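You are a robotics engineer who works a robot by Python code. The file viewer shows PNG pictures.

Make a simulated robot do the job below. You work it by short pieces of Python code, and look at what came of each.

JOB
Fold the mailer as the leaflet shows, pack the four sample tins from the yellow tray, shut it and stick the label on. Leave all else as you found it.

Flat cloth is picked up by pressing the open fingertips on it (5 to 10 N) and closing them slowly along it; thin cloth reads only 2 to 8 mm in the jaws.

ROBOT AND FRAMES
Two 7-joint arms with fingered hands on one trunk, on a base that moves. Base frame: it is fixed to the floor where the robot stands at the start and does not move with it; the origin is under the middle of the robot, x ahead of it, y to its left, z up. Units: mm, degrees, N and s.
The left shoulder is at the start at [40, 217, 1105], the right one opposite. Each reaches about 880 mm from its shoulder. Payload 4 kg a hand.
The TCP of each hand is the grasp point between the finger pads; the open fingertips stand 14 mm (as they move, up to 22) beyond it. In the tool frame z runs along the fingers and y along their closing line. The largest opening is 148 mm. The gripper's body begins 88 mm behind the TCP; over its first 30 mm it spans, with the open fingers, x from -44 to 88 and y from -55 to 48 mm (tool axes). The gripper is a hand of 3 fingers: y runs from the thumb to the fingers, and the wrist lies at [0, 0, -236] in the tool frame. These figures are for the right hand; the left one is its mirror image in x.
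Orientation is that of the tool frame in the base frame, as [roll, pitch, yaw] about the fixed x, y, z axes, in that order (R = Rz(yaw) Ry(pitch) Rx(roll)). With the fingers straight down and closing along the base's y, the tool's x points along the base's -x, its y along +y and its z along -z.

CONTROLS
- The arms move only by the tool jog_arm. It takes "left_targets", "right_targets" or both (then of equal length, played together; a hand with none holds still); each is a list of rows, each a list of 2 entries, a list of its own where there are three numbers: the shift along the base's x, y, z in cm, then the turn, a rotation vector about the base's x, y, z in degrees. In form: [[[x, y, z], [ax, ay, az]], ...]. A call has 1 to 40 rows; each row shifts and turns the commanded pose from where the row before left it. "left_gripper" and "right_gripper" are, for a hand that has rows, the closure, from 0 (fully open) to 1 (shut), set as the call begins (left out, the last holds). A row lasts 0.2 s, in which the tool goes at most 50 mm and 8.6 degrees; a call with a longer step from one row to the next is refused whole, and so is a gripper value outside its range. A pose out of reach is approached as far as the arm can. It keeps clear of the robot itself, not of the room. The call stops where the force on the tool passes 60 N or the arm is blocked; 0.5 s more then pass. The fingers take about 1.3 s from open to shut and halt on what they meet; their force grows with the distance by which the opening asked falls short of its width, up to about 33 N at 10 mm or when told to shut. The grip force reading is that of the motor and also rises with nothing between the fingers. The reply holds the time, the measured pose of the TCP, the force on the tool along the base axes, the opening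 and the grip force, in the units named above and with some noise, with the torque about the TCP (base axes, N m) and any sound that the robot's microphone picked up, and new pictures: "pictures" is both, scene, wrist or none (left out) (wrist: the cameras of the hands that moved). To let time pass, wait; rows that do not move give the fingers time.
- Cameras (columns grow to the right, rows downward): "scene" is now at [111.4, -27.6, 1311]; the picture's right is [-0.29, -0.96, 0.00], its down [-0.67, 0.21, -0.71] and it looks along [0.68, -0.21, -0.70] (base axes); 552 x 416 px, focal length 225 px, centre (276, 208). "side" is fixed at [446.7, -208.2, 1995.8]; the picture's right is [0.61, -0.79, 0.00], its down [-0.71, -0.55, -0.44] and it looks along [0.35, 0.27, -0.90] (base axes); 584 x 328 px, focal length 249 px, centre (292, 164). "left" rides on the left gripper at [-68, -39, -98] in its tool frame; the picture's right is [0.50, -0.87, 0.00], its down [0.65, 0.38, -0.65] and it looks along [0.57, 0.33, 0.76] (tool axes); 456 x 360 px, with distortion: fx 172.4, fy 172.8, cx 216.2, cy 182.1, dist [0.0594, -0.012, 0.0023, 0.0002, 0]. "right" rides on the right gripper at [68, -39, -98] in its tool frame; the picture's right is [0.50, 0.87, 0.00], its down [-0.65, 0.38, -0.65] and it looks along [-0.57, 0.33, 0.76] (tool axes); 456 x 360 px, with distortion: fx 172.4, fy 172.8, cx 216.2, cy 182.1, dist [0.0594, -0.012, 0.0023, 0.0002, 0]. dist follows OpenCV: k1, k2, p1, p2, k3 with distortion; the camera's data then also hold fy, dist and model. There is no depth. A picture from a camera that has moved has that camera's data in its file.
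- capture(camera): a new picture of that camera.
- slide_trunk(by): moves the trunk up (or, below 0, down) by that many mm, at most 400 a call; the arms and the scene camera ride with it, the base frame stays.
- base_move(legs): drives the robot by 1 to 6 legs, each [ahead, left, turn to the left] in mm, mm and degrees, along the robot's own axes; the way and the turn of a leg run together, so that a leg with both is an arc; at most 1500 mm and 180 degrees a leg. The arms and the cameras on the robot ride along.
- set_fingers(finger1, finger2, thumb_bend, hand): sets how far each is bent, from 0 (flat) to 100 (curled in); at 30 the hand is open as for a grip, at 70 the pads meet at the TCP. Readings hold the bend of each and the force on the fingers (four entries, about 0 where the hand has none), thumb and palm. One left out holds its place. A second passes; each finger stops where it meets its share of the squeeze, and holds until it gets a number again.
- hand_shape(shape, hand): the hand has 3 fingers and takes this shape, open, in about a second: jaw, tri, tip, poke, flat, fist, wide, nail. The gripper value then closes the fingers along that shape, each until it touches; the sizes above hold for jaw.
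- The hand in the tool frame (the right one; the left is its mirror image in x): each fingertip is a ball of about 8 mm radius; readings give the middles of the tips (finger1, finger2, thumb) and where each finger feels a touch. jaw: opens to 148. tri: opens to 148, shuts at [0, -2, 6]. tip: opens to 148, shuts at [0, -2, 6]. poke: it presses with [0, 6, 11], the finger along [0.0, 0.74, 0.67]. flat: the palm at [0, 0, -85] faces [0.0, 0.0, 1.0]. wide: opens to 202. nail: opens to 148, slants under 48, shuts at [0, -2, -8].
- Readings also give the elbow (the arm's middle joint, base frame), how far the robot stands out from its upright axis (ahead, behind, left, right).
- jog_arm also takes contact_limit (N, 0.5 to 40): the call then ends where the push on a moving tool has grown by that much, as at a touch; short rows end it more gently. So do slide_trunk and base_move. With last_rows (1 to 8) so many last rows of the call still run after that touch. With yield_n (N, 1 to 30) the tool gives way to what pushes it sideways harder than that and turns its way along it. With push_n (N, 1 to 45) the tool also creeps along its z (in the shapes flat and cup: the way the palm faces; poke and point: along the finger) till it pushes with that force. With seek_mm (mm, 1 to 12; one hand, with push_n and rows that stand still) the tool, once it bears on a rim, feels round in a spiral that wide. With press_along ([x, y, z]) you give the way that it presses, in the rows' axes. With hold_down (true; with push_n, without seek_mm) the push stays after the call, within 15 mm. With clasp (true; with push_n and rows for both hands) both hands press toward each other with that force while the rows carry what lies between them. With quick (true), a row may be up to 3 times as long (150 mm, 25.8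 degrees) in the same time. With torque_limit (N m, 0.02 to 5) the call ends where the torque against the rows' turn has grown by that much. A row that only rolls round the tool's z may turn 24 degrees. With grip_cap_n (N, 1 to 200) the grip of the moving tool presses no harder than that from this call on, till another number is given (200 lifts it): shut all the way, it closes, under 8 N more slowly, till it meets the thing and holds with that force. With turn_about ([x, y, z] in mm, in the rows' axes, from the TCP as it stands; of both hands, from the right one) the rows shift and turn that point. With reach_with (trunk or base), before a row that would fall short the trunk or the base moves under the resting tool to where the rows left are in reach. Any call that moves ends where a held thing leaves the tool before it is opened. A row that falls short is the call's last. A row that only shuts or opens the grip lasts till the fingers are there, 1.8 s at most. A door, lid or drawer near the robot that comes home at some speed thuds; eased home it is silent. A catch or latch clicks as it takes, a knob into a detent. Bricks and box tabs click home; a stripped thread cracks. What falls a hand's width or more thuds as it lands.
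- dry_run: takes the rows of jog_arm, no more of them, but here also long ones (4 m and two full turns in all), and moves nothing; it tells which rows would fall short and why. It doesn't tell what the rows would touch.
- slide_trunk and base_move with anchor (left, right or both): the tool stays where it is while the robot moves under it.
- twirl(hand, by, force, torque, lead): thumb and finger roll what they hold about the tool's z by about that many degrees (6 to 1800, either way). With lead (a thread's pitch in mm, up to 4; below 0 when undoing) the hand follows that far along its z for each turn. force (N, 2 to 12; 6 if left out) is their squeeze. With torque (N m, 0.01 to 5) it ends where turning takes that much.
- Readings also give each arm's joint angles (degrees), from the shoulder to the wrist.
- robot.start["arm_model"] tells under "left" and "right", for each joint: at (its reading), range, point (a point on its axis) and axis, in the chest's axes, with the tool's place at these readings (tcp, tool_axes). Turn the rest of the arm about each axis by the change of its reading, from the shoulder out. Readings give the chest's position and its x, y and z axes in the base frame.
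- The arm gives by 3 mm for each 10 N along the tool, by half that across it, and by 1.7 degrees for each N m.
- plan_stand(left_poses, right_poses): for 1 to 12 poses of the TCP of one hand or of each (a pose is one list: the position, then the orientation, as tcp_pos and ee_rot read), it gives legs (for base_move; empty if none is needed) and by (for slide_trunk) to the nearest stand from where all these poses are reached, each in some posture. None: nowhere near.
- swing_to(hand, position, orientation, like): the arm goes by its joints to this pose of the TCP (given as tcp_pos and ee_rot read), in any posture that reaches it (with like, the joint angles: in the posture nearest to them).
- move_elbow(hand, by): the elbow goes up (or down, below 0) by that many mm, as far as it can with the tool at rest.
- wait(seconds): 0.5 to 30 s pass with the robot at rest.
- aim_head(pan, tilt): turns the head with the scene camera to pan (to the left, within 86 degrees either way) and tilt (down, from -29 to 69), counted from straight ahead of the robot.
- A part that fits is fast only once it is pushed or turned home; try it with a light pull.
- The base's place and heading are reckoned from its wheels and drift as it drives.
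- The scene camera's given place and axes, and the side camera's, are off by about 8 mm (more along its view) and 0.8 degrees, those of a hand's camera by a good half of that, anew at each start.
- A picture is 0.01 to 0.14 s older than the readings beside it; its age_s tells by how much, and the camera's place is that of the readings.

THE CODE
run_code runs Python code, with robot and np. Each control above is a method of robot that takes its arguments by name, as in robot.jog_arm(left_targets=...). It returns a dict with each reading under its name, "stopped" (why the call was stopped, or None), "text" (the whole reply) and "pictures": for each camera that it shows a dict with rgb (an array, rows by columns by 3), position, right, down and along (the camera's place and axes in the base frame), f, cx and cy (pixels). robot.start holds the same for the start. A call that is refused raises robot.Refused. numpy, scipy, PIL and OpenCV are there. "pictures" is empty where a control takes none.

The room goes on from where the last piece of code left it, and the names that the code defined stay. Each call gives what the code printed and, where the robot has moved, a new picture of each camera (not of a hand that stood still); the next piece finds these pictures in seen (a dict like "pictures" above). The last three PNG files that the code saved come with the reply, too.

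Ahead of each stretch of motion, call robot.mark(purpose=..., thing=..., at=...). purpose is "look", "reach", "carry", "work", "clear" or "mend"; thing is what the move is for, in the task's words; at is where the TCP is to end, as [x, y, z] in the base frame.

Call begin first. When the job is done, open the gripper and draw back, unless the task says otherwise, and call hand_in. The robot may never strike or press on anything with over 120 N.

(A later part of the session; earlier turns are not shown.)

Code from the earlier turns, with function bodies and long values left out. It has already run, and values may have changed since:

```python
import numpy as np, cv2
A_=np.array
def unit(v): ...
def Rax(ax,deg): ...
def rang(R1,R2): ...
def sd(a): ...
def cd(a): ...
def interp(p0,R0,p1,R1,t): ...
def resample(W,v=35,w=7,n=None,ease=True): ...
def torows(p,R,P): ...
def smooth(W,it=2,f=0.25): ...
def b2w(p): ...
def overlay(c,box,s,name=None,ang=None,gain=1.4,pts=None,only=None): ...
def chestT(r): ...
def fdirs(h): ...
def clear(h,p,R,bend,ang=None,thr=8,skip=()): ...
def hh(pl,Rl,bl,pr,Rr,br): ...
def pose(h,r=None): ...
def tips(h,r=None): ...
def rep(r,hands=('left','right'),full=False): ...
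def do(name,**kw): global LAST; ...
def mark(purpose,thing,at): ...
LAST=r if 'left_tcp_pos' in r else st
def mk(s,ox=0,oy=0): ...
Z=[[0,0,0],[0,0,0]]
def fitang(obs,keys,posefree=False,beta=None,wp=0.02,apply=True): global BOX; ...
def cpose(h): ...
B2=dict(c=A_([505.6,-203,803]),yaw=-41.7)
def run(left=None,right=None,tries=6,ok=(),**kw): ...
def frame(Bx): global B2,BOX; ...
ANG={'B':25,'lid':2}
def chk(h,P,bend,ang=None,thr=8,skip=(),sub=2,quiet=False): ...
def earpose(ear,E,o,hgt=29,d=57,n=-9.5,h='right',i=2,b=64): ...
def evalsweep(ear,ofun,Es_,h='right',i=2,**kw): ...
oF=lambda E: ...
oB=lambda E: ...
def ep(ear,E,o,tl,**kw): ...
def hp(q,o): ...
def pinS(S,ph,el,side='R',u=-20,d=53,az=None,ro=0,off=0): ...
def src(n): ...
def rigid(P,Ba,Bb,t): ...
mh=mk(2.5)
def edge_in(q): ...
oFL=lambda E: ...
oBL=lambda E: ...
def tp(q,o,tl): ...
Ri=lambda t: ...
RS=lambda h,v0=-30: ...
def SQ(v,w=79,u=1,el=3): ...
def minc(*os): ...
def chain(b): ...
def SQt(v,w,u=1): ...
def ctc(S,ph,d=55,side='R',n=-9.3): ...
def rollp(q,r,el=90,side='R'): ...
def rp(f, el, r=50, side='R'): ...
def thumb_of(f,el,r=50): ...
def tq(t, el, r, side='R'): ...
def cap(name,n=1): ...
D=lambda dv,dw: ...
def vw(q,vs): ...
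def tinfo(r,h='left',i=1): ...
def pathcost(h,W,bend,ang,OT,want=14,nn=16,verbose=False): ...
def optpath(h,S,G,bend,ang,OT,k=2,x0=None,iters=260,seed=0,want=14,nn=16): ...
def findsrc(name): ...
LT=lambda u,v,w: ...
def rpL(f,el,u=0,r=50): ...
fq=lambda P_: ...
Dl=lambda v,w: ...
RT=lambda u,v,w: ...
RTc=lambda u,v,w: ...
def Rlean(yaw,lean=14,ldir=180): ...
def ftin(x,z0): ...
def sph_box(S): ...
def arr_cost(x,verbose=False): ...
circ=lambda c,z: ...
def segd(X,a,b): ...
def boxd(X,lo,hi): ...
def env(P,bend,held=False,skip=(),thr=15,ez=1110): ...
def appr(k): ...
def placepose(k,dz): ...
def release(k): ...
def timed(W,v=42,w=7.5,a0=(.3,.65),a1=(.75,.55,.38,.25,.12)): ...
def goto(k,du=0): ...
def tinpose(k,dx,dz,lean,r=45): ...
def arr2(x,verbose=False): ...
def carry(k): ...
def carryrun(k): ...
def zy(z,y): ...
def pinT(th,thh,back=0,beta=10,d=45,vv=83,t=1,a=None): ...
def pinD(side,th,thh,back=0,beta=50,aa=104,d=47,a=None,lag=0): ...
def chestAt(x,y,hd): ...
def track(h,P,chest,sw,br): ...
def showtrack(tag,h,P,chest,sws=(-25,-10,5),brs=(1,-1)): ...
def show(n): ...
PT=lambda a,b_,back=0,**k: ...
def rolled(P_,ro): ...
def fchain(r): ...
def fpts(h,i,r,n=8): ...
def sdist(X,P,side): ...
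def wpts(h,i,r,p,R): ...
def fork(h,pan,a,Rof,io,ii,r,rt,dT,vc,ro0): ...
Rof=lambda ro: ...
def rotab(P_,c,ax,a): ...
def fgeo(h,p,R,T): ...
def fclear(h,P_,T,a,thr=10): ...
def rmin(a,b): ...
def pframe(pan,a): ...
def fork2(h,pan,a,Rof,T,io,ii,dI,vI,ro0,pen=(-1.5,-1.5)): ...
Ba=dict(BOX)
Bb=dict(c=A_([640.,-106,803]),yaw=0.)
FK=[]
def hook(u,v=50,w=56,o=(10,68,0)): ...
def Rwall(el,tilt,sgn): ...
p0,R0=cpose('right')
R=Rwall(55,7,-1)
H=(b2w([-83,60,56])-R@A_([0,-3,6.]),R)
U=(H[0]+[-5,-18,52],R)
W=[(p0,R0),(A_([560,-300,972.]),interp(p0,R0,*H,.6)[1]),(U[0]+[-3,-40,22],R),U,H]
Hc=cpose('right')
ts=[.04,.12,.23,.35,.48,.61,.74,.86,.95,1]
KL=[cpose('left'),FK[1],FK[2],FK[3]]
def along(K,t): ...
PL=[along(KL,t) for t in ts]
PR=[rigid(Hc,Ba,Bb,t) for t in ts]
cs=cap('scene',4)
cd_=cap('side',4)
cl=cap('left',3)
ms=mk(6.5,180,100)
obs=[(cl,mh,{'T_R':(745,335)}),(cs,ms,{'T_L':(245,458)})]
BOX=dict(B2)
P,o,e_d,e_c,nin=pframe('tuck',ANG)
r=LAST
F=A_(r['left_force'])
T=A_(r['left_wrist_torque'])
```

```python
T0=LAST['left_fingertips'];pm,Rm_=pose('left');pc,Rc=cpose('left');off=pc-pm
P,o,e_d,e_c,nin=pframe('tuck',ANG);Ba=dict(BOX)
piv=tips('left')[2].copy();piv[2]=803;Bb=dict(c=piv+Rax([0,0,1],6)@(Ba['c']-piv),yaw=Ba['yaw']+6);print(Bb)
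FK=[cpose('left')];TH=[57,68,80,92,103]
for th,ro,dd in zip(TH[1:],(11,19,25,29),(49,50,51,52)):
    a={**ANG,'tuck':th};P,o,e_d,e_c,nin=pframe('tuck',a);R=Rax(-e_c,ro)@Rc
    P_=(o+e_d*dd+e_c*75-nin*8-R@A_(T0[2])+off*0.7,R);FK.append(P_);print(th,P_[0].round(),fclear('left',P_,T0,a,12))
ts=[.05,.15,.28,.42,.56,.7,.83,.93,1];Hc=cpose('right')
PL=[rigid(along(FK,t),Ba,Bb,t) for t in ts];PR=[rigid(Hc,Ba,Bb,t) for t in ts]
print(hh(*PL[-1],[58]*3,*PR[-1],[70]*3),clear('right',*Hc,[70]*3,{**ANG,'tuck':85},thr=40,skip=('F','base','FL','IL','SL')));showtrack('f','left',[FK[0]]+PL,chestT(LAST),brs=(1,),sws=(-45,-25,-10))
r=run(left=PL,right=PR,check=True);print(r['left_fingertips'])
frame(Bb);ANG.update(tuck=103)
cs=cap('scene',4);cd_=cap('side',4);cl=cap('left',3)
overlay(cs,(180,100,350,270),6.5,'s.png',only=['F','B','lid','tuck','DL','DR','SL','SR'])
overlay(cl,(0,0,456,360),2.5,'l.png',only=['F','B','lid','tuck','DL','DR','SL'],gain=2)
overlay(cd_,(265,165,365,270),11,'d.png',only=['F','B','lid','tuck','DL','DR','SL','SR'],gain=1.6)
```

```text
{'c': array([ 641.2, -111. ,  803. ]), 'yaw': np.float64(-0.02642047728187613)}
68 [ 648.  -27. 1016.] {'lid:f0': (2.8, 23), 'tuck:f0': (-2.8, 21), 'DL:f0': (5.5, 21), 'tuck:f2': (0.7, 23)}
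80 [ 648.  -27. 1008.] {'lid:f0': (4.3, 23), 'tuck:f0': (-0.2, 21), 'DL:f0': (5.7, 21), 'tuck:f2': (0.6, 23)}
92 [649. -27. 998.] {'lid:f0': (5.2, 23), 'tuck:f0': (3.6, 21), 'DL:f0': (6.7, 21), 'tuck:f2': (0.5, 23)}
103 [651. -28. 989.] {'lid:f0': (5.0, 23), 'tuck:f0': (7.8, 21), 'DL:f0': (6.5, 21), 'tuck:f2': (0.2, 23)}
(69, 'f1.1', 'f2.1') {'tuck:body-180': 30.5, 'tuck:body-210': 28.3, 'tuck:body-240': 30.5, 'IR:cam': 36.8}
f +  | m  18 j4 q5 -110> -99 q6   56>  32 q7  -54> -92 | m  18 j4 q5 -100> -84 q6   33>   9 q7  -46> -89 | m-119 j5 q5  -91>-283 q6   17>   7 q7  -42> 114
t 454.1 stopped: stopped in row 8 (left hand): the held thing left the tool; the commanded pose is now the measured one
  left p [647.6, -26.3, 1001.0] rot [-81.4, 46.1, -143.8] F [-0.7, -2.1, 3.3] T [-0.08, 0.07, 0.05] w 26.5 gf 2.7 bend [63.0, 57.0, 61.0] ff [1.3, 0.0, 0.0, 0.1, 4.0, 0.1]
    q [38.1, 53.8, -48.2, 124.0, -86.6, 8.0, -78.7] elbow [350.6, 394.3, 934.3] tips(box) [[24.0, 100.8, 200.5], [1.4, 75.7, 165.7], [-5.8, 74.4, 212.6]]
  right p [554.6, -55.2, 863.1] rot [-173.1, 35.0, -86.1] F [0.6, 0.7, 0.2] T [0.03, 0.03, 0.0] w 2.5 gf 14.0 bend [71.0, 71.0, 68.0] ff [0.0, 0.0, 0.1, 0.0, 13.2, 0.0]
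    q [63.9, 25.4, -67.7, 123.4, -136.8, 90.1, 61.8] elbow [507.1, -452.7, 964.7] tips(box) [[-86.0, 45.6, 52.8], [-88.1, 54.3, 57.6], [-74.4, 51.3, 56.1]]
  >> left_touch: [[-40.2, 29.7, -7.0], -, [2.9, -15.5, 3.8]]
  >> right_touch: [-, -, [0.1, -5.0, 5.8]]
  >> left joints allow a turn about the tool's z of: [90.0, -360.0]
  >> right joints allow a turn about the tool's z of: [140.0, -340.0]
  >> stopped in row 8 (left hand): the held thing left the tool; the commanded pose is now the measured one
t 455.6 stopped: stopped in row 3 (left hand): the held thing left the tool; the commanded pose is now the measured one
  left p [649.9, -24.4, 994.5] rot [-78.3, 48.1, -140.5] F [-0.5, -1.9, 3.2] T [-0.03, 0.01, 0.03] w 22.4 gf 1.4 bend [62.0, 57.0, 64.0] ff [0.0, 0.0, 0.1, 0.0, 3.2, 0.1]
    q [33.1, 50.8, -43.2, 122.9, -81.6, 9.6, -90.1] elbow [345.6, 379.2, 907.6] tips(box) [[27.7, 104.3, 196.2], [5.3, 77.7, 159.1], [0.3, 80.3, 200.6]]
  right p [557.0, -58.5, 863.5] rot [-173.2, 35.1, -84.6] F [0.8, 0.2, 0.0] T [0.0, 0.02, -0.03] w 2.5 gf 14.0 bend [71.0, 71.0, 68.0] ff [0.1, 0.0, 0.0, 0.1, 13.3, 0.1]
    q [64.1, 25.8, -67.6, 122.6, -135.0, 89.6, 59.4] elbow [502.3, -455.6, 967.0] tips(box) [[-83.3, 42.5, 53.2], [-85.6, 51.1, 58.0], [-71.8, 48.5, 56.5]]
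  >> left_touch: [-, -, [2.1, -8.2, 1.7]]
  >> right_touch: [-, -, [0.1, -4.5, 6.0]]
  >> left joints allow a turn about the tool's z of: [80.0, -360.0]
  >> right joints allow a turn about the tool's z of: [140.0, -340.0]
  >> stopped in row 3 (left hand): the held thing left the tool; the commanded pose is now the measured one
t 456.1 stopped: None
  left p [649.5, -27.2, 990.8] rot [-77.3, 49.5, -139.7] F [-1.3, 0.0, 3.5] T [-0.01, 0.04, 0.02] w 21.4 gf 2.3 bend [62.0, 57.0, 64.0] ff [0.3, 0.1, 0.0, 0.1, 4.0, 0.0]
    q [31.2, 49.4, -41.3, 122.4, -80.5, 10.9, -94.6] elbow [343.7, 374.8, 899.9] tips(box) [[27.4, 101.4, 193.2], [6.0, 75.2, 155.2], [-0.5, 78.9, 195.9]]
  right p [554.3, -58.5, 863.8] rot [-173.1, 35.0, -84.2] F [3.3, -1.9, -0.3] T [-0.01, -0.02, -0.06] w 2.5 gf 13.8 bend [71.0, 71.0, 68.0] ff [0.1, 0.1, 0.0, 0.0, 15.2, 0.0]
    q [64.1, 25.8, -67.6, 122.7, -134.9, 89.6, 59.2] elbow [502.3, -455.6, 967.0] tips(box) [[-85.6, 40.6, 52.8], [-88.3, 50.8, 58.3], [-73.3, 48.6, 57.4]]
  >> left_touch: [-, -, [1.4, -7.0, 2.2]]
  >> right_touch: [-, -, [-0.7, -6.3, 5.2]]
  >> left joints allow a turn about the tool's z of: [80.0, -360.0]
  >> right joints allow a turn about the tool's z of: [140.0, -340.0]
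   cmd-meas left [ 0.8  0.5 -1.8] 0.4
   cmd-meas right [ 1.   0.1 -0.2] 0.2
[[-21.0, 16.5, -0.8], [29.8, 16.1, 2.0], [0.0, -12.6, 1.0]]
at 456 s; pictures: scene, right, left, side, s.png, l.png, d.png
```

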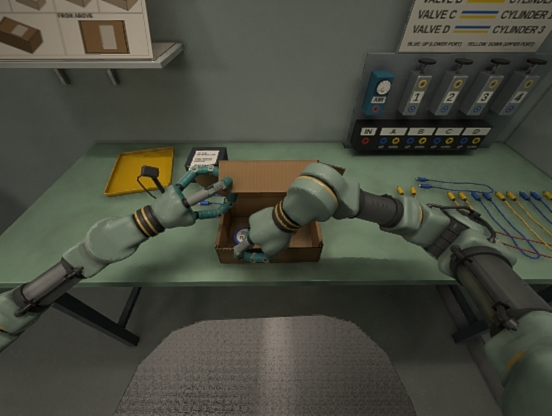

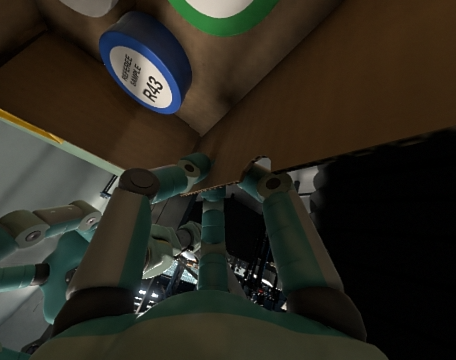

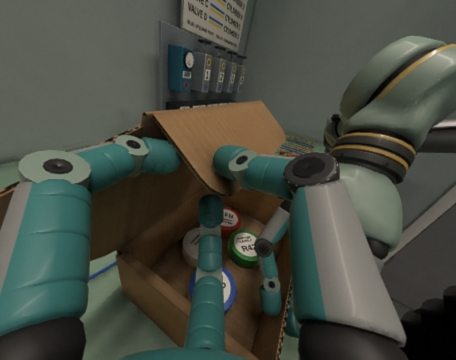

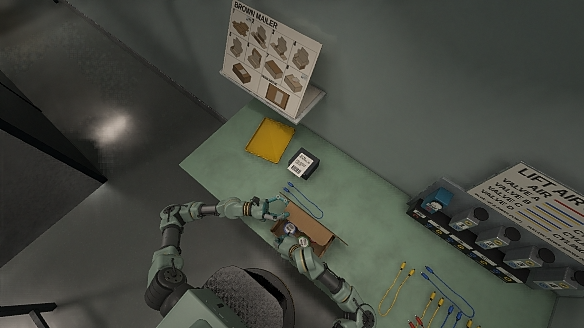

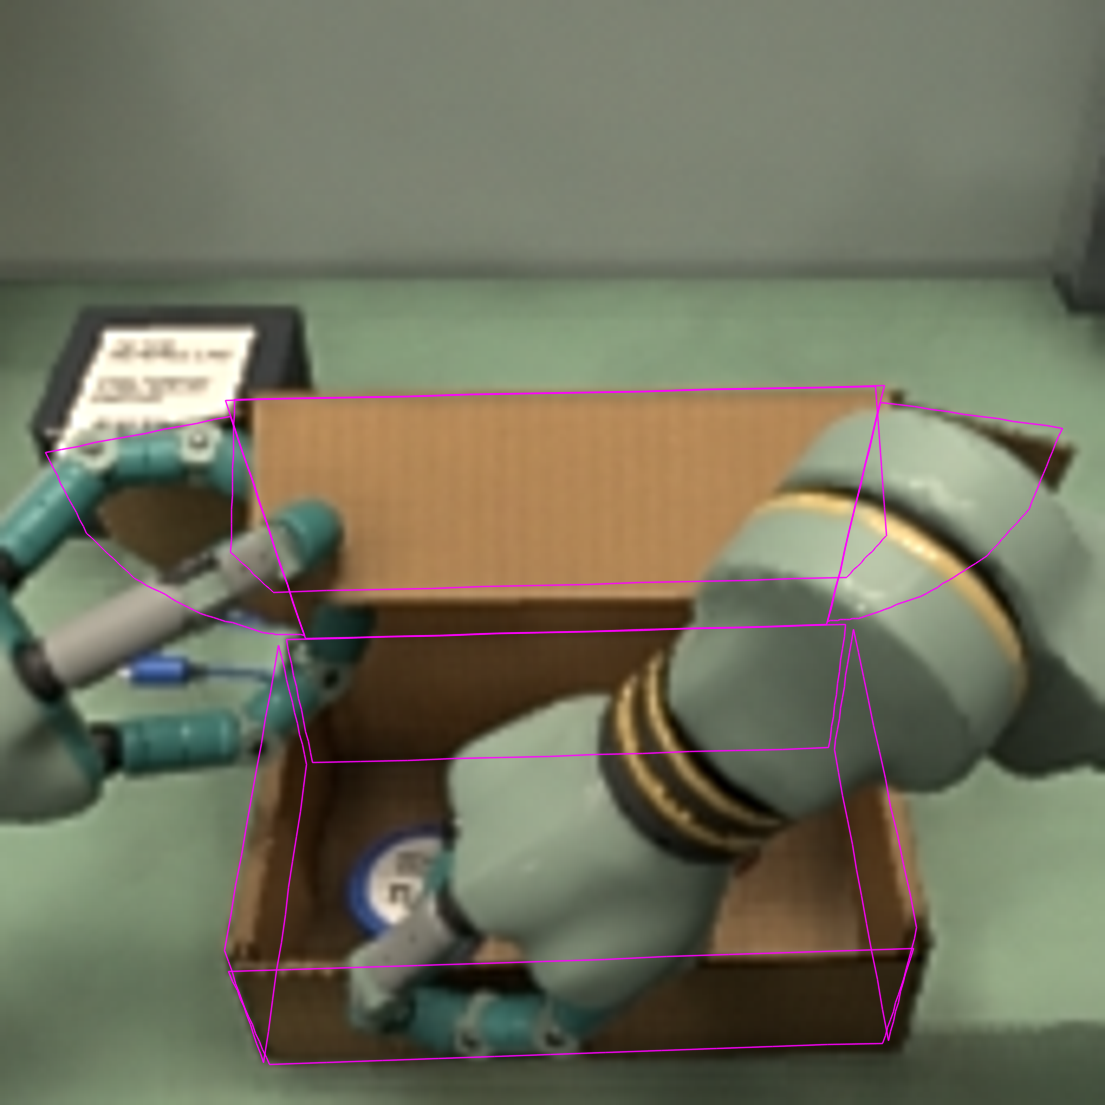

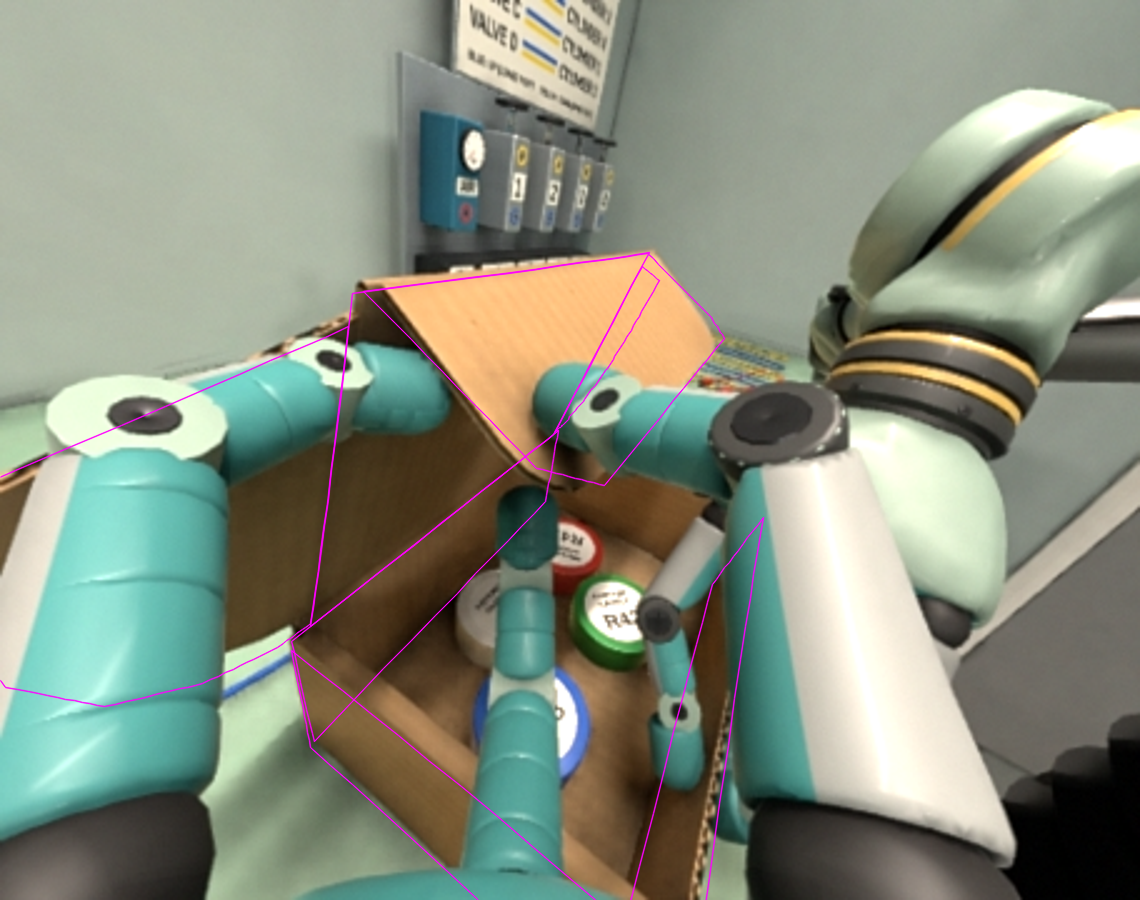

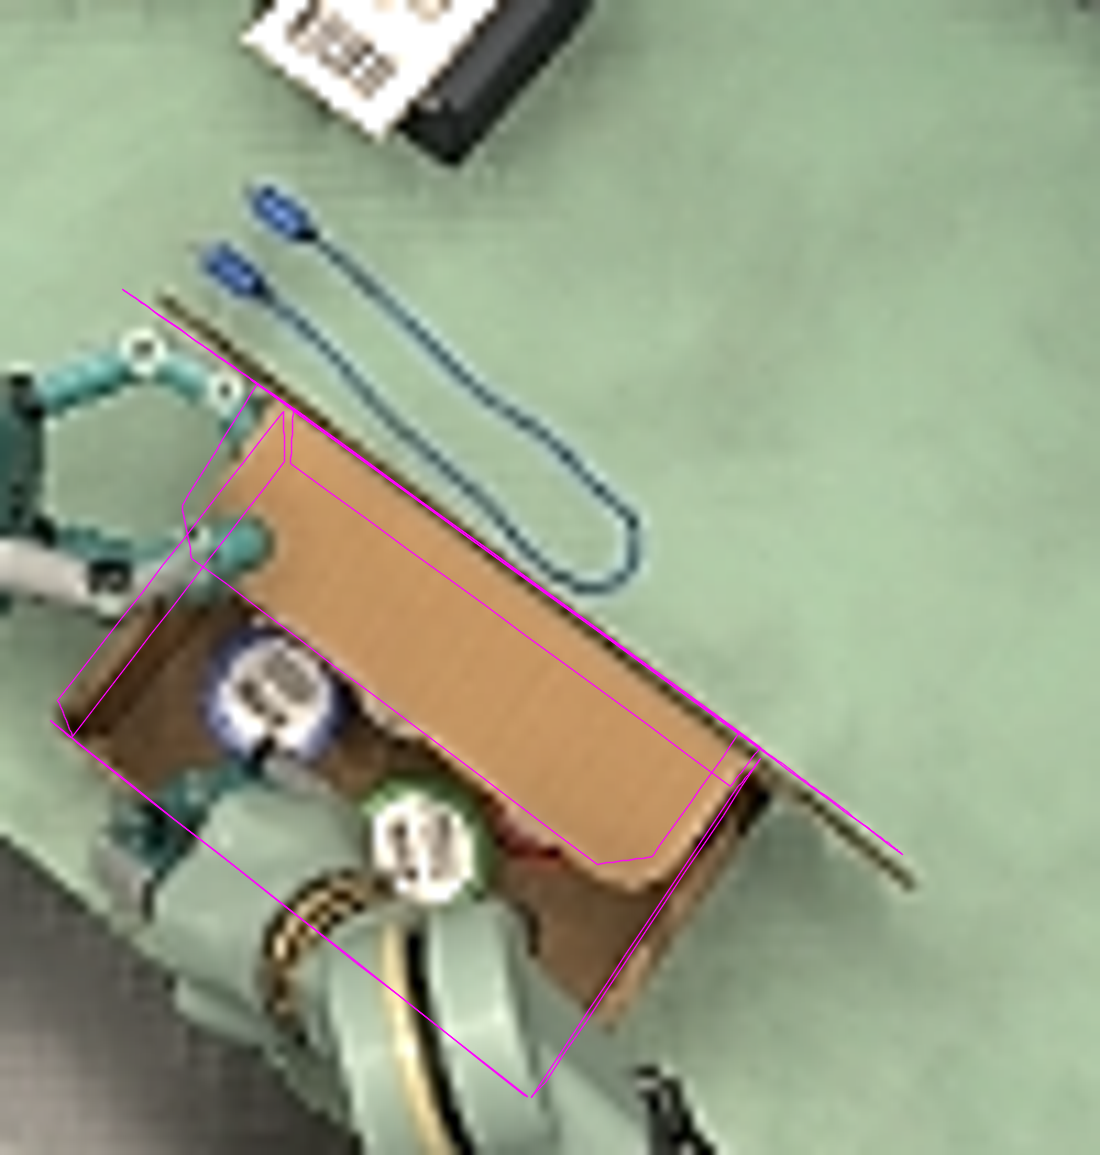

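```python
ms=mk(6.5,180,100)
obs=[(cs,ms,{'Df_R':(1074,451),'Lf_R':(902,394),'Lf_L':(243,391),'Ft_R':(925,958),'Ft_L':(228,967),'C_FR':(903,1050),'C_FL':(263,1060)}),
 (cl,mh,{'Lf_R':(654,251),'Lf_L':(357,285),'St_BL':(292,640),'C_BL':(315,750)})]
x=fitang(obs,['lid','F'],posefree=True,apply=True);frame(BOX);print(BOX,ANG)
fitang([(cl,mh,{'T_R':(716,338)}),(cs,ms,{'T_L':(295,604)})],['tuck'],apply=True);BOX=dict(B2)
AP={**ANG,'B':86,'lid':6,'tuck':54}
def pD(side,th,yaw,el=40,ro=0,aa=100,d=22,back=0,a=None):
    a=a or AP;t=1 if side=='L' else -1
    p,R=pinD(side,th,yaw,back=back,beta=90-el,aa=aa,d=d,a=a);c=p+R@A_([0,-3,6.]);R2=R@Rax([0,0,1],t*ro)
    return c-R2@A_([0,0,6.])+R@A_([0,3,0]),R2
KD=[(0,5),(10,25),(25,41),(45,60),(60,75)];ch=chestT(LAST)
for el in (30,42,52):
  for ro in (0,-120,120):
    for side,h in (('L','left'),('R','right')):
        showtrack('el%d ro%d %s'%(el,ro,side),h,[pD(side,a,b_,el,ro) for a,b_ in KD],ch,brs=(1,),sws=(-45,-25,-5))
```

```text
{'lid': 15.8, 'F': 84.5} dpose [-1.  -2.3 -1.3  0. ] rms 1.74
{'c': array([ 640.2, -113.3,  803. ]), 'yaw': np.float64(-1.300537905151582)} {'B': 87.8, 'lid': 15.8, 'F': 84.5, 'FL': 90, 'BR': 90, 'BL': 90, 'FR': 90, 'SR': 90, 'IR': 180, 'DR': 0.5, 'DL': 1.0, 'SL': 90, 'IL': 180, 'tuck': 103}
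{'tuck': 109.8} dpose [ 0. -0.  0.  0.] rms 2.22
el30 ro0 L +  | m -28 j5 q5 -106>-192 q6  100> 114 q7 -171> -87 | m -19 j5 q5  -84>-183 q6   82> 101 q7 -169> -63 | m -14 j5 q5  -60>-178 q6   67>  89 q7 -174> -40
el30 ro0 R +  | m -31 j5 q5 -106>-195 q6   99> 117 q7 -168> -87 | m -21 j5 q5  -84>-185 q6   80> 104 q7 -167> -63 | m -16 j5 q5  -61>-180 q6   65>  92 q7 -172> -40
el30 ro-120 L +  | m -28 j5 q5 -106>-192 q6  100> 114 q7  -51>  32 | m -19 j5 q5  -84>-183 q6   82> 101 q7  -49>  56 | m -14 j5 q5  -60>-178 q6   67>  89 q7  -54>  79
el30 ro-120 R +  | m -31 j5 q5 -106>-195 q6   99> 117 q7  -48>  32 | m -21 j5 q5  -84>-185 q6   80> 104 q7  -47>  56 | m -16 j5 q5  -61>-180 q6   65>  92 q7  -52>  79
el30 ro120 L +  | m -28 j5 q5 -106>-192 q6  100> 114 q7   68> 152 | m -19 j5 q5  -84>-183 q6   82> 101 q7   70> 176 | m -27 j7 q5  -61>-178 q6   67>  89 q7   65> 199
el30 ro120 R +  | m -31 j5 q5 -106>-195 q6   99> 117 q7   71> 152 | m -21 j5 q5  -84>-185 q6   80> 104 q7   72> 176 | m -27 j7 q5  -61>-180 q6   65>  92 q7   67> 199
el42 ro0 L +  | m -26 j5 q5 -119>-190 q6  111> 130 q7 -169> -96 | m  -8 j5 q5  -97>-172 q6   91> 110 q7 -163> -69 | m   3 j5 q5  -74>-160 q6   74>  92 q7 -165> -47
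el42 ro0 R +  | m -28 j5 q5 -119>-192 q6  110> 133 q7 -167> -96 | m  -9 j5 q5  -97>-173 q6   90> 113 q7 -161> -69 | m   2 j5 q5  -75>-161 q6   72>  94 q7 -162> -46
el42 ro-120 L +  | m -26 j5 q5 -119>-190 q6  111> 130 q7  -49>  23 | m  -8 j5 q5  -97>-172 q6   91> 110 q7  -43>  50 | m   3 j5 q5  -74>-160 q6   74>  92 q7  -45>  72
el42 ro-120 R +  | m -28 j5 q5 -119>-192 q6  110> 133 q7  -47>  23 | m  -9 j5 q5  -97>-173 q6   90> 113 q7  -41>  50 | m   2 j5 q5  -75>-161 q6   72>  94 q7  -42>  73
el42 ro120 L +  | m -26 j5 q5 -119>-190 q6  111> 130 q7   70> 143 | m  -8 j5 q5  -97>-172 q6   91> 110 q7   76> 170 | m -20 j7 q5  -74>-160 q6   74>  92 q7   74> 192
el42 ro120 R +  | m -28 j5 q5 -119>-192 q6  110> 133 q7   72> 143 | m  -9 j5 q5  -97>-173 q6   90> 113 q7   78> 170 | m -21 j7 q5  -75>-161 q6   72>  94 q7   77> 193
el52 ro0 L +  | m -26 j5 q5 -132>-190 q6  122> 142 q7 -171>-104 | m   0 j5 q5 -108>-164 q6  100> 117 q7 -162> -75 | m  12 j7 q5  -86>-147 q6   82>  95 q7 -159> -55
el52 ro0 R +  | m -28 j5 q5 -131>-192 q6  121> 145 q7 -169>-105 | m  -1 j5 q5 -108>-165 q6   99> 119 q7 -159> -75 | m  14 j7 q5  -86>-148 q6   80>  97 q7 -157> -53
el52 ro-120 L +  | m -26 j5 q5 -132>-190 q6  122> 142 q7  -51>  15 | m   0 j5 q5 -108>-164 q6  100> 117 q7  -42>  44 | m  16 j5 q5  -86>-147 q6   82>  95 q7  -39>  64
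el52 ro-120 R +  | m -28 j5 q5 -131>-192 q6  121> 146 q7  -49>  14 | m  -1 j5 q5 -108>-165 q6   99> 119 q7  -39>  44 | m  15 j5 q5  -86>-148 q6   80>  97 q7  -37>  66
el52 ro120 L +  | m -26 j5 q5 -132>-190 q6  122> 142 q7   68> 135 | m   0 j5 q5 -108>-164 q6  100> 117 q7   77> 164 | m -12 j7 q5  -86>-147 q6   82>  95 q7   80> 184
el52 ro120 R +  | m -28 j5 q5 -131>-192 q6  121> 146 q7   70> 134 | m  -1 j5 q5 -108>-165 q6   99> 119 q7   80> 164 | m -14 j7 q5  -86>-148 q6   80>  97 q7   82> 186
at 456 s; pictures: none, as the robot has not moved
```

```python
print(LAST['robot x, y, heading'],chestT(LAST)[0])
for bx in (150,100,60,30):
  chb=chestAt(bx,-110,0)
  for el in (35,45):
    showtrack('bx%d el%d'%(bx,el),'left',[pD('L',a,b_,el,-120) for a,b_ in KD],chb,brs=(1,),sws=(-45,-25,-5))
for dz in (-80,80,150):
  for bx in (150,80):
    chb=chestAt(bx,-110,0);chb=(chb[0]+[0,0,dz],chb[1])
    showtrack('bx%d dz%d el40'%(bx,dz),'left',[pD('L',a,b_,40,-120) for a,b_ in KD],chb,brs=(1,),sws=(-45,-25,-5))
print([l for l in LAST['text'].split('\n') if 'trunk' in l])
```

```text
[150.3, -108.8, 0.1] [ 157.2 -106.7 1105.2]
bx150 el35 +  | m -26 j5 q5 -111>-190 q6  104> 119 q7  -51>  29 | m -14 j5 q5  -89>-178 q6   86> 104 q7  -48>  53 | m  -6 j5 q5  -66>-170 q6   70>  89 q7  -51>  76
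bx150 el45 +  | m -25 j5 q5 -123>-189 q6  114> 132 q7  -50>  21 | m  -5 j5 q5 -100>-169 q6   94> 111 q7  -44>  48 | m   8 j5 q5  -78>-155 q6   77>  91 q7  -44>  70
bx100 el35 +  | m -20 j5 q5 -112>-184 q6  106> 109 q7  -61>  30 | m  -9 j5 q5  -89>-173 q6   91>  95 q7  -58>  53 | m  -1 j5 q5  -66>-165 q6   78>  80 q7  -61>  74
bx100 el45 +  | m -19 j5 q5 -124>-183 q6  114> 121 q7  -60>  23 | m  -1 j5 q5 -100>-165 q6   97> 103 q7  -54>  46 | m  12 j5 q5  -77>-151 q6   83>  84 q7  -55>  65
bx60 el35 +  | m -16 j5 q5 -113>-180 q6  108> 101 q7  -72>  30 | m  -5 j5 q5  -90>-169 q6   96>  88 q7  -70>  51 | m   2 j5 q5  -67>-161 q6   87>  74 q7  -72>  72
bx60 el45 +  | m -14 j5 q5 -125>-178 q6  114> 113 q7  -70>  23 | m   2 j5 q5 -101>-161 q6  101>  96 q7  -66>  44 | m  15 j5 q5  -78>-148 q6   90>  79 q7  -66>  62
bx30 el35 +  | m -13 j5 q5 -115>-177 q6  112>  95 q7  -87>  30 | m  -2 j5 q5  -93>-166 q6  105>  83 q7  -86>  50 | m   6 j5 q5  -71>-157 q6  101>  69 q7  -86>  70
bx30 el45 +  | m -11 j5 q5 -126>-175 q6  114> 107 q7  -83>  23 | m   4 j5 q5 -103>-159 q6  107>  92 q7  -81>  42 | m  18 j5 q5  -81>-145 q6  101>  75 q7  -80>  58
bx150 dz-80 el40 +  | m -23 j5 q5 -115>-187 q6  114> 138 q7  -48>  20 | m  -1 j5 q5  -92>-165 q6   95> 114 q7  -44>  48 | m  13 j5 q5  -69>-150 q6   80>  92 q7  -46>  69
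bx80 dz-80 el40 +  | m -15 j5 q5 -119>-179 q6  116> 121 q7  -65>  23 | m   2 j5 q5  -94>-161 q6  102> 102 q7  -61>  45 | m  17 j5 q5  -72>-146 q6   91>  83 q7  -62>  63
bx150 dz80 el40 +  | m -26 j5 q5 -119>-190 q6  104> 111 q7  -55>  30 | m -16 j5 q5  -97>-180 q6   85>  99 q7  -49>  54 | m -10 j5 q5  -74>-174 q6   68>  86 q7  -51>  76
bx80 dz80 el40 +  | m -18 j5 q5 -119>-182 q6  105>  99 q7  -69>  31 | m  -8 j5 q5  -95>-172 q6   91>  87 q7  -65>  52 | m  -1 j5 q5  -72>-165 q6   79>  74 q7  -66>  73
bx150 dz150 el40 +  | m -27 j5 q5 -120>-191 q6   99>  97 q7  -60>  35 | m -21 j5 q5  -98>-185 q6   81>  88 q7  -55>  57 | m -18 j5 q5  -76>-182 q6   65>  80 q7  -56>  79
bx80 dz150 el40 +  | m -19 j5 q5 -118>-183 q6  100>  87 q7  -74>  35 | m -12 j5 q5  -95>-176 q6   87>  78 q7  -71>  56 | m  -8 j5 q5  -72>-172 q6   76>  68 q7  -72>  77
['trunk travel left (down, up): [-275.0, 230.0]']
at 456 s; pictures: none, as the robot has not moved
```

```python
def Ttips(h,rs,z=2.): return [(fdirs(h)[i]*rs[i]+A_([0,0,z])).tolist() for i in range(3)]
def flapR(side,a,gam,al):
    P,o,e_d,e_c,nin=pframe('D'+side,a)
    z=-(cd(gam)*e_c+sd(gam)*(cd(al)*e_d-sd(al)*nin));y=unit(nin-(nin@z)*z)
    return zy(z,y)   # thumb toward the outer side at roll 0
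res=[]
for cfg,ii,ro0 in (('i',None,40),('ii',None,95)):
  for gam in (15,25,35):
    for al in (0,30,60):
        a={**AP,'DL':30};R1=flapR('L',a,gam,al);P,o,e_d,e_c,nin=pframe('DL',a)
        sg=1 if (R1@Rax([0,0,1],30)@A_([0,-1.,0]))@e_d>(R1@A_([0,-1.,0]))@e_d else -1
        Rr=R1@Rax([0,0,1],sg*ro0);dirs=[Rr@fdirs('left')[i] for i in (0,1)]
        ii=int(np.argmin([d@e_d for d in dirs])) if cfg=='i' else int(np.argmax([d@nin for d in dirs]))
        rs=[24,24,24];T=Ttips('left',rs)
        P_,x,inf=fork2('left','DL',a,lambda ro:R1@Rax([0,0,1],sg*ro),T,2,ii,19,114,ro0)
        cl_=[]
        for th in (0,30,62):
            Q=rotab(P_,o,e_c*np.sign(np.cross(e_d,nin)@e_c),th-30);c=fclear('left',Q,T,{**AP,'DL':th},14)
            cl_.append({k:(v[0] if isinstance(v,tuple) else v) for k,v in c.items() if k not in('DL:f2','DL:f%d'%ii)})
        print(cfg,gam,al,'ii',ii,'sg',sg,x.round(),inf['out'],inf['tipo'],inf['inn'],cl_)
```

```text
i 15 0 ii 1 sg -1 [ 9. 36.] (23, [56, 104, -7]) [56, 104, -7] (16, [16, 137, 8]) [{'lid:f1': 4.2, 'tuck:f1': 0.8}, {'lid:f1': 4.2, 'tuck:f1': -3.9}, {'lid:f1': 4.2, 'tuck:f1': -9.7}]
i 15 30 ii 1 sg -1 [12. 32.] (23, [54, 103, -7]) [54, 103, -7] (15, [14, 140, 8]) [{'lid:f1': 2.2, 'tuck:f1': -0.2}, {'lid:f1': 2.2, 'tuck:f1': -4.0}, {'lid:f1': 2.2, 'tuck:f1': -8.8}]
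i 15 60 ii 1 sg -1 [14. 28.] (23, [53, 104, -7]) [53, 104, -7] (15, [12, 139, 9]) [{'lid:f1': -1.2, 'tuck:f1': -4.3}, {'lid:f1': -1.2, 'tuck:f1': -6.9}, {'lid:f1': -1.5, 'tuck:f1': -10.0}]
i 25 0 ii 1 sg -1 [ 9. 36.] (23, [54, 98, -8]) [54, 98, -8] (17, [20, 134, 8]) [{'lid:f1': 10.0, 'tuck:f1': 8.7}, {'lid:f1': 10.0, 'tuck:f1': 1.9}, {'lid:f1': 10.0, 'tuck:f1': -7.5}]
i 25 30 ii 1 sg -1 [13. 30.] (23, [51, 96, -7]) [51, 96, -7] (16, [19, 137, 8]) [{'lid:f1': 6.9, 'tuck:f1': 6.6}, {'lid:f1': 6.9, 'tuck:f1': 1.7}, {'lid:f1': 6.9, 'tuck:f1': -5.8}]
i 25 60 ii 1 sg -1 [16. 22.] (23, [49, 97, -7]) [49, 97, -7] (15, [14, 139, 8]) [{'lid:f1': 0.6, 'tuck:f1': -0.3}, {'lid:f1': 0.6, 'tuck:f1': -3.3}, {'lid:f1': 0.6, 'tuck:f1': -8.0}]
i 35 0 ii 1 sg -1 [ 9. 36.] (23, [50, 92, -7]) [50, 92, -7] (17, [23, 133, 8]) [{'lid:f1': 12.1}, {'lid:f1': 12.1, 'tuck:f1': 8.6}, {'lid:f1': 12.1, 'tuck:f1': -4.5}]
i 35 30 ii 1 sg -1 [14. 27.] (23, [46, 90, -7]) [46, 90, -7] (16, [22, 136, 8]) [{'lid:f1': 12.3, 'tuck:f1': 13.5}, {'lid:f1': 12.3, 'tuck:f1': 7.8}, {'lid:f1': 12.3, 'tuck:f1': -2.2}]
i 35 60 ii 1 sg -1 [18. 15.] (23, [42, 91, -7]) [42, 91, -7] (15, [17, 139, 8]) [{'DL:f0': 12.8, 'lid:f1': 3.8, 'tuck:f1': 4.4}, {'DL:f0': 12.8, 'lid:f1': 3.8, 'tuck:f1': 0.8}, {'DL:f0': 12.8, 'lid:f1': 3.8, 'tuck:f1': -5.1}]
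ii 15 0 ii 0 sg -1 [ 8. 97.] (17, [68, 120, -8]) [56, 104, -9] (23, [19, 114, 8]) [{'lid:f0': 11.4, 'tuck:f0': 6.5}, {'lid:f0': 11.4, 'tuck:f0': -6.3}, {'lid:f0': 11.4, 'tuck:f0': -12.9}]
ii 15 30 ii 0 sg -1 [ 8. 99.] (23, [56, 103, -7]) [56, 103, -7] (23, [19, 114, 8]) [{'lid:f0': 11.4, 'tuck:f0': 4.5}, {'lid:f0': 11.4, 'tuck:f0': -7.6}, {'lid:f0': 11.4, 'tuck:f0': -14.1}]
ii 15 60 ii 0 sg -1 [ 8. 98.] (23, [57, 105, -7]) [57, 105, -7] (23, [19, 114, 8]) [{'lid:f0': 8.1, 'tuck:f0': 0.7}, {'lid:f0': 8.1, 'tuck:f0': -8.4}, {'lid:f0': 7.7, 'tuck:f0': -11.8}]
ii 25 0 ii 0 sg -1 [ 8. 97.] (18, [66, 109, -8]) [54, 98, -9] (23, [19, 114, 8]) [{'lid:f0': 11.4}, {'lid:f0': 11.4, 'tuck:f0': 1.0}, {'lid:f0': 11.4, 'tuck:f0': -12.6}]
ii 25 30 ii 0 sg -1 [ 8. 98.] (23, [54, 97, -7]) [54, 97, -7] (23, [19, 114, 8]) [{'lid:f0': 11.4, 'tuck:f0': 13.0}, {'lid:f0': 11.4, 'tuck:f0': 1.5}, {'lid:f0': 11.4, 'tuck:f0': -12.3}]
ii 25 60 ii 0 sg -1 [ 9. 94.] (23, [54, 99, -7]) [54, 99, -7] (17, [19, 134, 8]) [{'lid:f0': 10.2, 'tuck:f0': 8.0}, {'lid:f0': 10.2, 'tuck:f0': -0.6}, {'lid:f0': 10.2, 'tuck:f0': -10.7}]
ii 35 0 ii 0 sg -1 [ 8. 96.] (17, [67, 103, -8]) [50, 92, -9] (23, [19, 114, 8]) [{'lid:f0': 11.4}, {'lid:f0': 11.4, 'tuck:f0': 9.2}, {'lid:f0': 11.4, 'tuck:f0': -2.6}]
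ii 35 30 ii 0 sg -1 [ 8. 97.] (23, [49, 90, -8]) [49, 90, -8] (17, [25, 133, 8]) [{'lid:f0': 11.6}, {'lid:f0': 11.6, 'tuck:f0': 10.8}, {'lid:f0': 11.6, 'tuck:f0': -4.4}]
ii 35 60 ii 0 sg -1 [12. 87.] (23, [48, 92, -8]) [48, 92, -8] (16, [23, 137, 8]) [{'lid:f0': 13.4}, {'lid:f0': 13.4, 'tuck:f0': 7.5}, {'lid:f0': 13.4, 'tuck:f0': -5.6}]
at 456 s; pictures: none, as the robot has not moved
```

```python
def flapfork(cfg,gam,al,dI,aI,r,side='L',A=None,th0=30):
    h='left' if side=='L' else 'right';A=A or AP;pan='D'+side
    a={**A,pan:th0};R1=flapR(side,a,gam,al);P,o,e_d,e_c,nin=pframe(pan,a);ro0=40 if cfg=='i' else 95
    sg=1 if (R1@Rax([0,0,1],30)@A_([0,-1.,0]))@e_d>(R1@A_([0,-1.,0]))@e_d else -1
    Rr=R1@Rax([0,0,1],sg*ro0);dirs=[Rr@fdirs(h)[i] for i in (0,1)]
    ii=int(np.argmin([d@e_d for d in dirs])) if cfg=='i' else int(np.argmax([d@nin for d in dirs]))
    T=Ttips(h,[r]*3)
    P_,x,inf=fork2(h,pan,a,lambda ro:R1@Rax([0,0,1],sg*ro),T,2,ii,dI,aI,ro0)
    ax=e_c*np.sign(np.cross(e_d,nin)@e_c)
    return dict(P=P_,x=x,inf=inf,ii=ii,sg=sg,T=T,at=lambda th:rotab(P_,o,ax,th-th0),h=h,pan=pan)
for cfg in ('i','ii'):
  for gam in (40,50):
    for al in (0,20):
      for dI,aI in ((18,108),(25,112)):
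        f=flapfork(cfg,gam,al,dI,aI,26);c=fclear('left',f['at'](62),f['T'],{**AP,'DL':62},12)
        c={k:(v[0] if isinstance(v,tuple) else v) for k,v in c.items() if k not in('DL:f2','DL:f%d'%f['ii'])}
        t=track('left',[f['at'](th) for th in range(0,63,6)],chestT(LAST),-20,1)
        print(cfg,gam,al,dI,aI,f['x'].round(),f['inf']['out'],f['inf']['tipo'],f['inf']['inn'],c,'| m%d q5 %d>%d q7 %d>%d'%(t[1],t[0][0,4],t[0][-1,4],t[0][0,6],t[0][-1,6]))
```

```text
i 40 0 18 108 [10. 37.] (23, [50, 81, -8]) [50, 81, -8] (15, [26, 133, 9]) {'lid:f1': 11.7, 'tuck:f1': 0.1} | m13 q5 -99>-150 q7 48>142
i 40 0 25 112 [ 9. 38.] (23, [57, 85, -7]) [57, 85, -7] (16, [33, 134, 8]) {'tuck:f1': 4.0} | m13 q5 -99>-150 q7 48>143
i 40 20 18 108 [14. 30.] (23, [46, 80, -7]) [46, 80, -7] (14, [25, 137, 8]) {'tuck:f1': 0.5} | m24 q5 -103>-129 q7 24>128
i 40 20 25 112 [13. 32.] (23, [53, 84, -7]) [53, 84, -7] (16, [31, 134, 8]) {'tuck:f1': 5.0} | m23 q5 -103>-128 q7 24>130
i 50 0 18 108 [10. 37.] (23, [45, 76, -7]) [45, 76, -7] (15, [30, 132, 9]) {'lid:f1': 11.7, 'tuck:f1': 7.7} | m5 q5 -88>-158 q7 44>148
i 50 0 25 112 [10. 38.] (23, [52, 80, -8]) [52, 80, -8] (16, [36, 132, 8]) {'tuck:f1': 11.0} | m6 q5 -88>-157 q7 44>149
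i 50 20 18 108 [16. 28.] (23, [39, 75, -7]) [39, 75, -7] (14, [30, 135, 9]) {'tuck:f1': 7.6} | m21 q5 -94>-130 q7 15>128
i 50 20 25 112 [14. 30.] (23, [47, 79, -7]) [47, 79, -7] (15, [36, 135, 8]) {'tuck:f1': 11.6} | m20 q5 -94>-129 q7 15>131
ii 40 0 18 108 [ 8. 98.] (17, [67, 91, -8]) [50, 81, -9] (23, [18, 108, 7]) {'lid:f0': 10.5, 'tuck:f0': 6.8} | m-27 q5 -99>-146 q7 105>199
ii 40 0 25 112 [ 8. 99.] (20, [66, 90, -8]) [57, 85, -8] (23, [25, 112, 8]) {'tuck:f0': 7.5} | m-29 q5 -99>-146 q7 105>201
ii 40 20 18 108 [  8. 100.] (23, [49, 79, -7]) [49, 79, -7] (23, [18, 108, 8]) {'lid:f0': 10.5, 'tuck:f0': 3.9} | m-21 q5 -105>-126 q7 88>193
ii 40 20 25 112 [  8. 100.] (23, [56, 83, -7]) [56, 83, -7] (23, [25, 112, 8]) {'tuck:f0': 6.1} | m-21 q5 -105>-125 q7 87>193
ii 50 0 18 108 [ 8. 98.] (16, [67, 84, -8]) [45, 76, -10] (23, [18, 108, 8]) {'lid:f0': 10.5} | m-34 q5 -88>-153 q7 101>206
ii 50 0 25 112 [ 8. 99.] (18, [68, 85, -8]) [52, 80, -9] (23, [25, 112, 8]) {} | m-35 q5 -88>-152 q7 101>207
ii 50 20 18 108 [ 8. 99.] (23, [43, 74, -7]) [43, 74, -7] (16, [31, 127, 8]) {'lid:f0': 10.7} | m-22 q5 -96>-125 q7 79>194
ii 50 20 25 112 [ 8. 99.] (23, [50, 78, -8]) [50, 78, -8] (16, [38, 131, 8]) {} | m-22 q5 -97>-124 q7 78>194
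at 456 s; pictures: none, as the robot has not moved
```

```python
RS=[26.5,33.8,19.]
def flapfork(side,A,gam=48,al=8,dI=19,aI=110,th0=30,io=0,ii=1,T=None,pen=(-2.5,-3.5)):
    h='left' if side=='L' else 'right';pan='D'+side;T=T or Ttips(h,RS,1.)
    a={**A,pan:th0};R1=flapR(side,a,gam,al);P,o,e_d,e_c,nin=pframe(pan,a)
    sg=1 if (R1@Rax([0,0,1],30)@A_([0,-1.,0]))@e_d>(R1@A_([0,-1.,0]))@e_d else -1
    Rof=lambda ro:R1@Rax([0,0,1],sg*ro)
    P_,x,inf=fork2(h,pan,a,Rof,T,io,ii,dI,aI,-25,pen=pen)
    ax=e_c*np.sign(np.cross(e_d,nin)@e_c);cen=P_[0]
    def opn(y): return (cen+nin*y[0],Rof(x[1]-y[1]))
    def mc(Q):
        G=fgeo(h,*Q,T);return min(sdist(G[i],P,nin if i==ii else -nin).min() for i in range(3))
    best=max(((mc(opn((n_,r_)))-0.03*r_,n_,r_) for n_ in range(-8,17,1) for r_ in range(10,56,4)))
    O=opn(best[1:])
    return dict(P=P_,x=x,inf=inf,T=T,h=h,pan=pan,best=best,at=lambda th:rotab(P_,o,ax,th-th0),op=lambda th,back=0:(lambda Q:(Q[0]-Q[1][:,2]*back,Q[1]))(rotab(O,o,ax,th-th0)))
FF={s:flapfork(s,AP) for s in 'LR'}
for s,f in FF.items():
    print(s,f['x'].round(),f['inf'],f['best'])
    for nm,Q,th in (('op70',f['op'](0,70),0),('op35',f['op'](0,35),0),('op',f['op'](0),0),('at0',f['at'](0),0),('at62',f['at'](62),62),('op28',f['op'](28),28)):
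        print('   ',nm,Q[0].round(),Q[1][:,2].round(2),fclear(f['h'],Q,f['T'],{**AP,f['pan']:th},15))
    showtrack(s,f['h'],[f['op'](0,70),f['op'](0)]+[f['at'](th) for th in range(0,63,6)],chestT(LAST),brs=(1,),sws=(-35,-20,-5))
    print(rang(cpose(f['h'])[1],f['op'](0,70)[1]))
```

```text
L [  5. -10.] {'res': 0.0, 'out': (18, [67, 78, -7]), 'tipo': [52, 72, -7], 'inn': (23, [19, 110, 5]), 'oth': {}} (np.float64(11.372783376595482), 5, 46)
    op70 [ 740.   80. 1015.] [-0.1 -0.7 -0.7] {}
    op35 [737.  55. 991.] [-0.1 -0.7 -0.7] {'DL:f1': (9.6, 23)}
    op [733.  29. 968.] [-0.1 -0.7 -0.7] {'DL:f0': (14.0, 23), 'DL:f1': (13.2, 23), 'DL:f2': (12.8, 23)}
    at0 [738.  29. 968.] [-0.1 -0.7 -0.7] {'DL:f0': (-2.5, 18), 'lid:f1': (10.8, 23), 'DL:f1': (-3.5, 23)}
    at62 [698.  26. 967.] [ 0.6 -0.5 -0.7] {'DL:f0': (-2.5, 18), 'lid:f1': (10.8, 23), 'tuck:f1': (12.9, 8), 'DL:f1': (-3.5, 23)}
    op28 [715.  31. 967.] [ 0.3 -0.7 -0.7] {'DL:f0': (14.0, 23), 'DL:f1': (13.2, 23), 'DL:f2': (12.8, 23)}
L +  | m  14 j5 q5 -112>-149 q6  124>  95 q7  -73>  79 | m  20 j4 q5  -93>-141 q6  113>  79 q7  -70>  93 | m  20 j4 q5  -76>-135 q6  104>  63 q7  -71> 106
92.94750136213217
R [  5. -10.] {'res': 0.0, 'out': (18, [67, 78, -7]), 'tipo': [52, 72, -7], 'inn': (23, [19, 110, 5]), 'oth': {}} (np.float64(11.372783376563323), 5, 46)
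    op70 [ 731. -311. 1015.] [-0.1  0.7 -0.7] {}
    op35 [ 729. -285.  991.] [-0.1  0.7 -0.7] {'DR:f1': (9.6, 23)}
    op [ 727. -260.  968.] [-0.1  0.7 -0.7] {'DR:f0': (14.0, 23), 'DR:f1': (13.2, 23), 'DR:f2': (12.8, 23)}
    at0 [ 732. -260.  968.] [-0.1  0.7 -0.7] {'DR:f0': (-2.5, 18), 'lid:f1': (10.8, 23), 'DR:f1': (-3.5, 23)}
    at62 [ 692. -255.  967.] [ 0.6  0.4 -0.7] {'DR:f0': (-2.5, 18), 'lid:f1': (10.8, 23), 'tuck:f1': (12.9, 8), 'DR:f1': (-3.5, 23)}
    op28 [ 709. -260.  967.] [ 0.3  0.7 -0.7] {'DR:f0': (14.0, 23), 'DR:f1': (13.2, 23), 'DR:f2': (12.8, 23)}
R +  | m  13 j5 q5 -110>-150 q6  123>  96 q7  -69>  80 | m  17 j4 q5  -92>-142 q6  111>  80 q7  -67>  94 | m  17 j4 q5  -75>-137 q6  101>  65 q7  -68> 108
53.881802363092916
at 456 s; pictures: none, as the robot has not moved
```

```python
T0=LAST['left_fingertips'];pc,Rc=cpose('left');P,o,e_d,e_c,nin=pframe('tuck',ANG)
print([np.round([(q-o)@e for e in(e_d,e_c,nin)],1) for q in tips('left')])
T1=[T0[0],T0[1],[0,-16,2.]];KU=[cpose('left')]
for th,ld,ro,dd,vv in ((93,13,9,47,81),(76,10,21,48,83),(60,7,33,48,88),(50,6,39,48,100)):
    a={**ANG,'tuck':th,'lid':ld};P,o,e_d,e_c,nin=pframe('tuck',a);R=Rax(e_c,ro)@Rc
    P_=(o+e_d*dd+e_c*vv-nin*9-R@A_(T1[2]),R);KU.append(P_);print(th,P_[0].round(),R[:,2].round(2),fclear('left',P_,T1,a,12))
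f=FF['L'];PRE=f['op'](0,72);PRE=(PRE[0],interp(*f['op'](0),*f['at'](0),.25)[1])
last=KU[-1];W=[last,(last[0]+[-6,38,10],interp(*last,*PRE,.2)[1]),(A_([705,75,1045.]),interp(*last,*PRE,.65)[1]),PRE]
PL=timed(smooth(KU+W[1:],1),20,7.5);print(len(PL))
TF=Ttips('left',RS,1.)
for A__ in (AP,{**AP,'tuck':75,'lid':10},{**AP,'tuck':45,'lid':0}):
    o={}
    for i,Q in enumerate(resample(W,6,3,ease=False)):
        for k,v in fclear('left',Q,TF,A__,10).items():
            v=v[0] if isinstance(v,tuple) else v
            if v<o.get(k,(99,))[0]: o[k]=(v,i)
    print(o)
showtrack('L','left',KU+W[1:],chestT(LAST),brs=(1,),sws=(-45,-30,-15))
print(robot.dry_run(left_targets=torows(*cpose('left'),PL+resample([PRE,f['op'](0),f['at'](0),f['at'](20),f['at'](40),f['at'](62)],60,15,ease=False)))['text'])
```

```text
[array([ 26.6, 101.4,  11.4]), array([67.1, 77. , 30.2]), array([49.8, 81.3, -7.2])]
93 [ 654.  -26. 1007.] [ 0.5 -0.8  0.1] {'lid:f0': (10.6, 23), 'tuck:f0': (-1.6, 22), 'DL:f0': (11.3, 22), 'tuck:f2': (0.0, 23)}
76 [ 660.  -24. 1024.] [ 0.5 -0.8 -0.1] {'lid:f0': (10.4, 23), 'tuck:f0': (-5.0, 23), 'tuck:f2': (0.0, 23)}
60 [ 672.  -19. 1038.] [ 0.5 -0.8 -0.2] {'lid:f0': (8.7, 23), 'tuck:f0': (-4.4, 23), 'tuck:f2': (-0.0, 23)}
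50 [ 680.   -7. 1045.] [ 0.5 -0.8 -0.2] {'tuck:f0': (7.7, 23), 'tuck:f2': (-0.0, 23)}
18
{'tuck:f2': (1.1, 0)}
{'tuck:f1': (-0.3, 0)}
{}
L +  | m  17 j4 q5  -98>-125 q6   32> 134 q7  -93> -66 | m  17 j4 q5  -87>-105 q6   15> 121 q7  -90> -60 | m-165 j7 q5   31> -88 q6    2> 110 q7  160> 300
every row is in reach
left fingertips at the last pose, as now bent (base frame): [[676.0, 20.0, 950.0], [702.0, -5.0, 987.0], [706.0, 32.0, 967.0]]
at 456 s; pictures: scene, side
```

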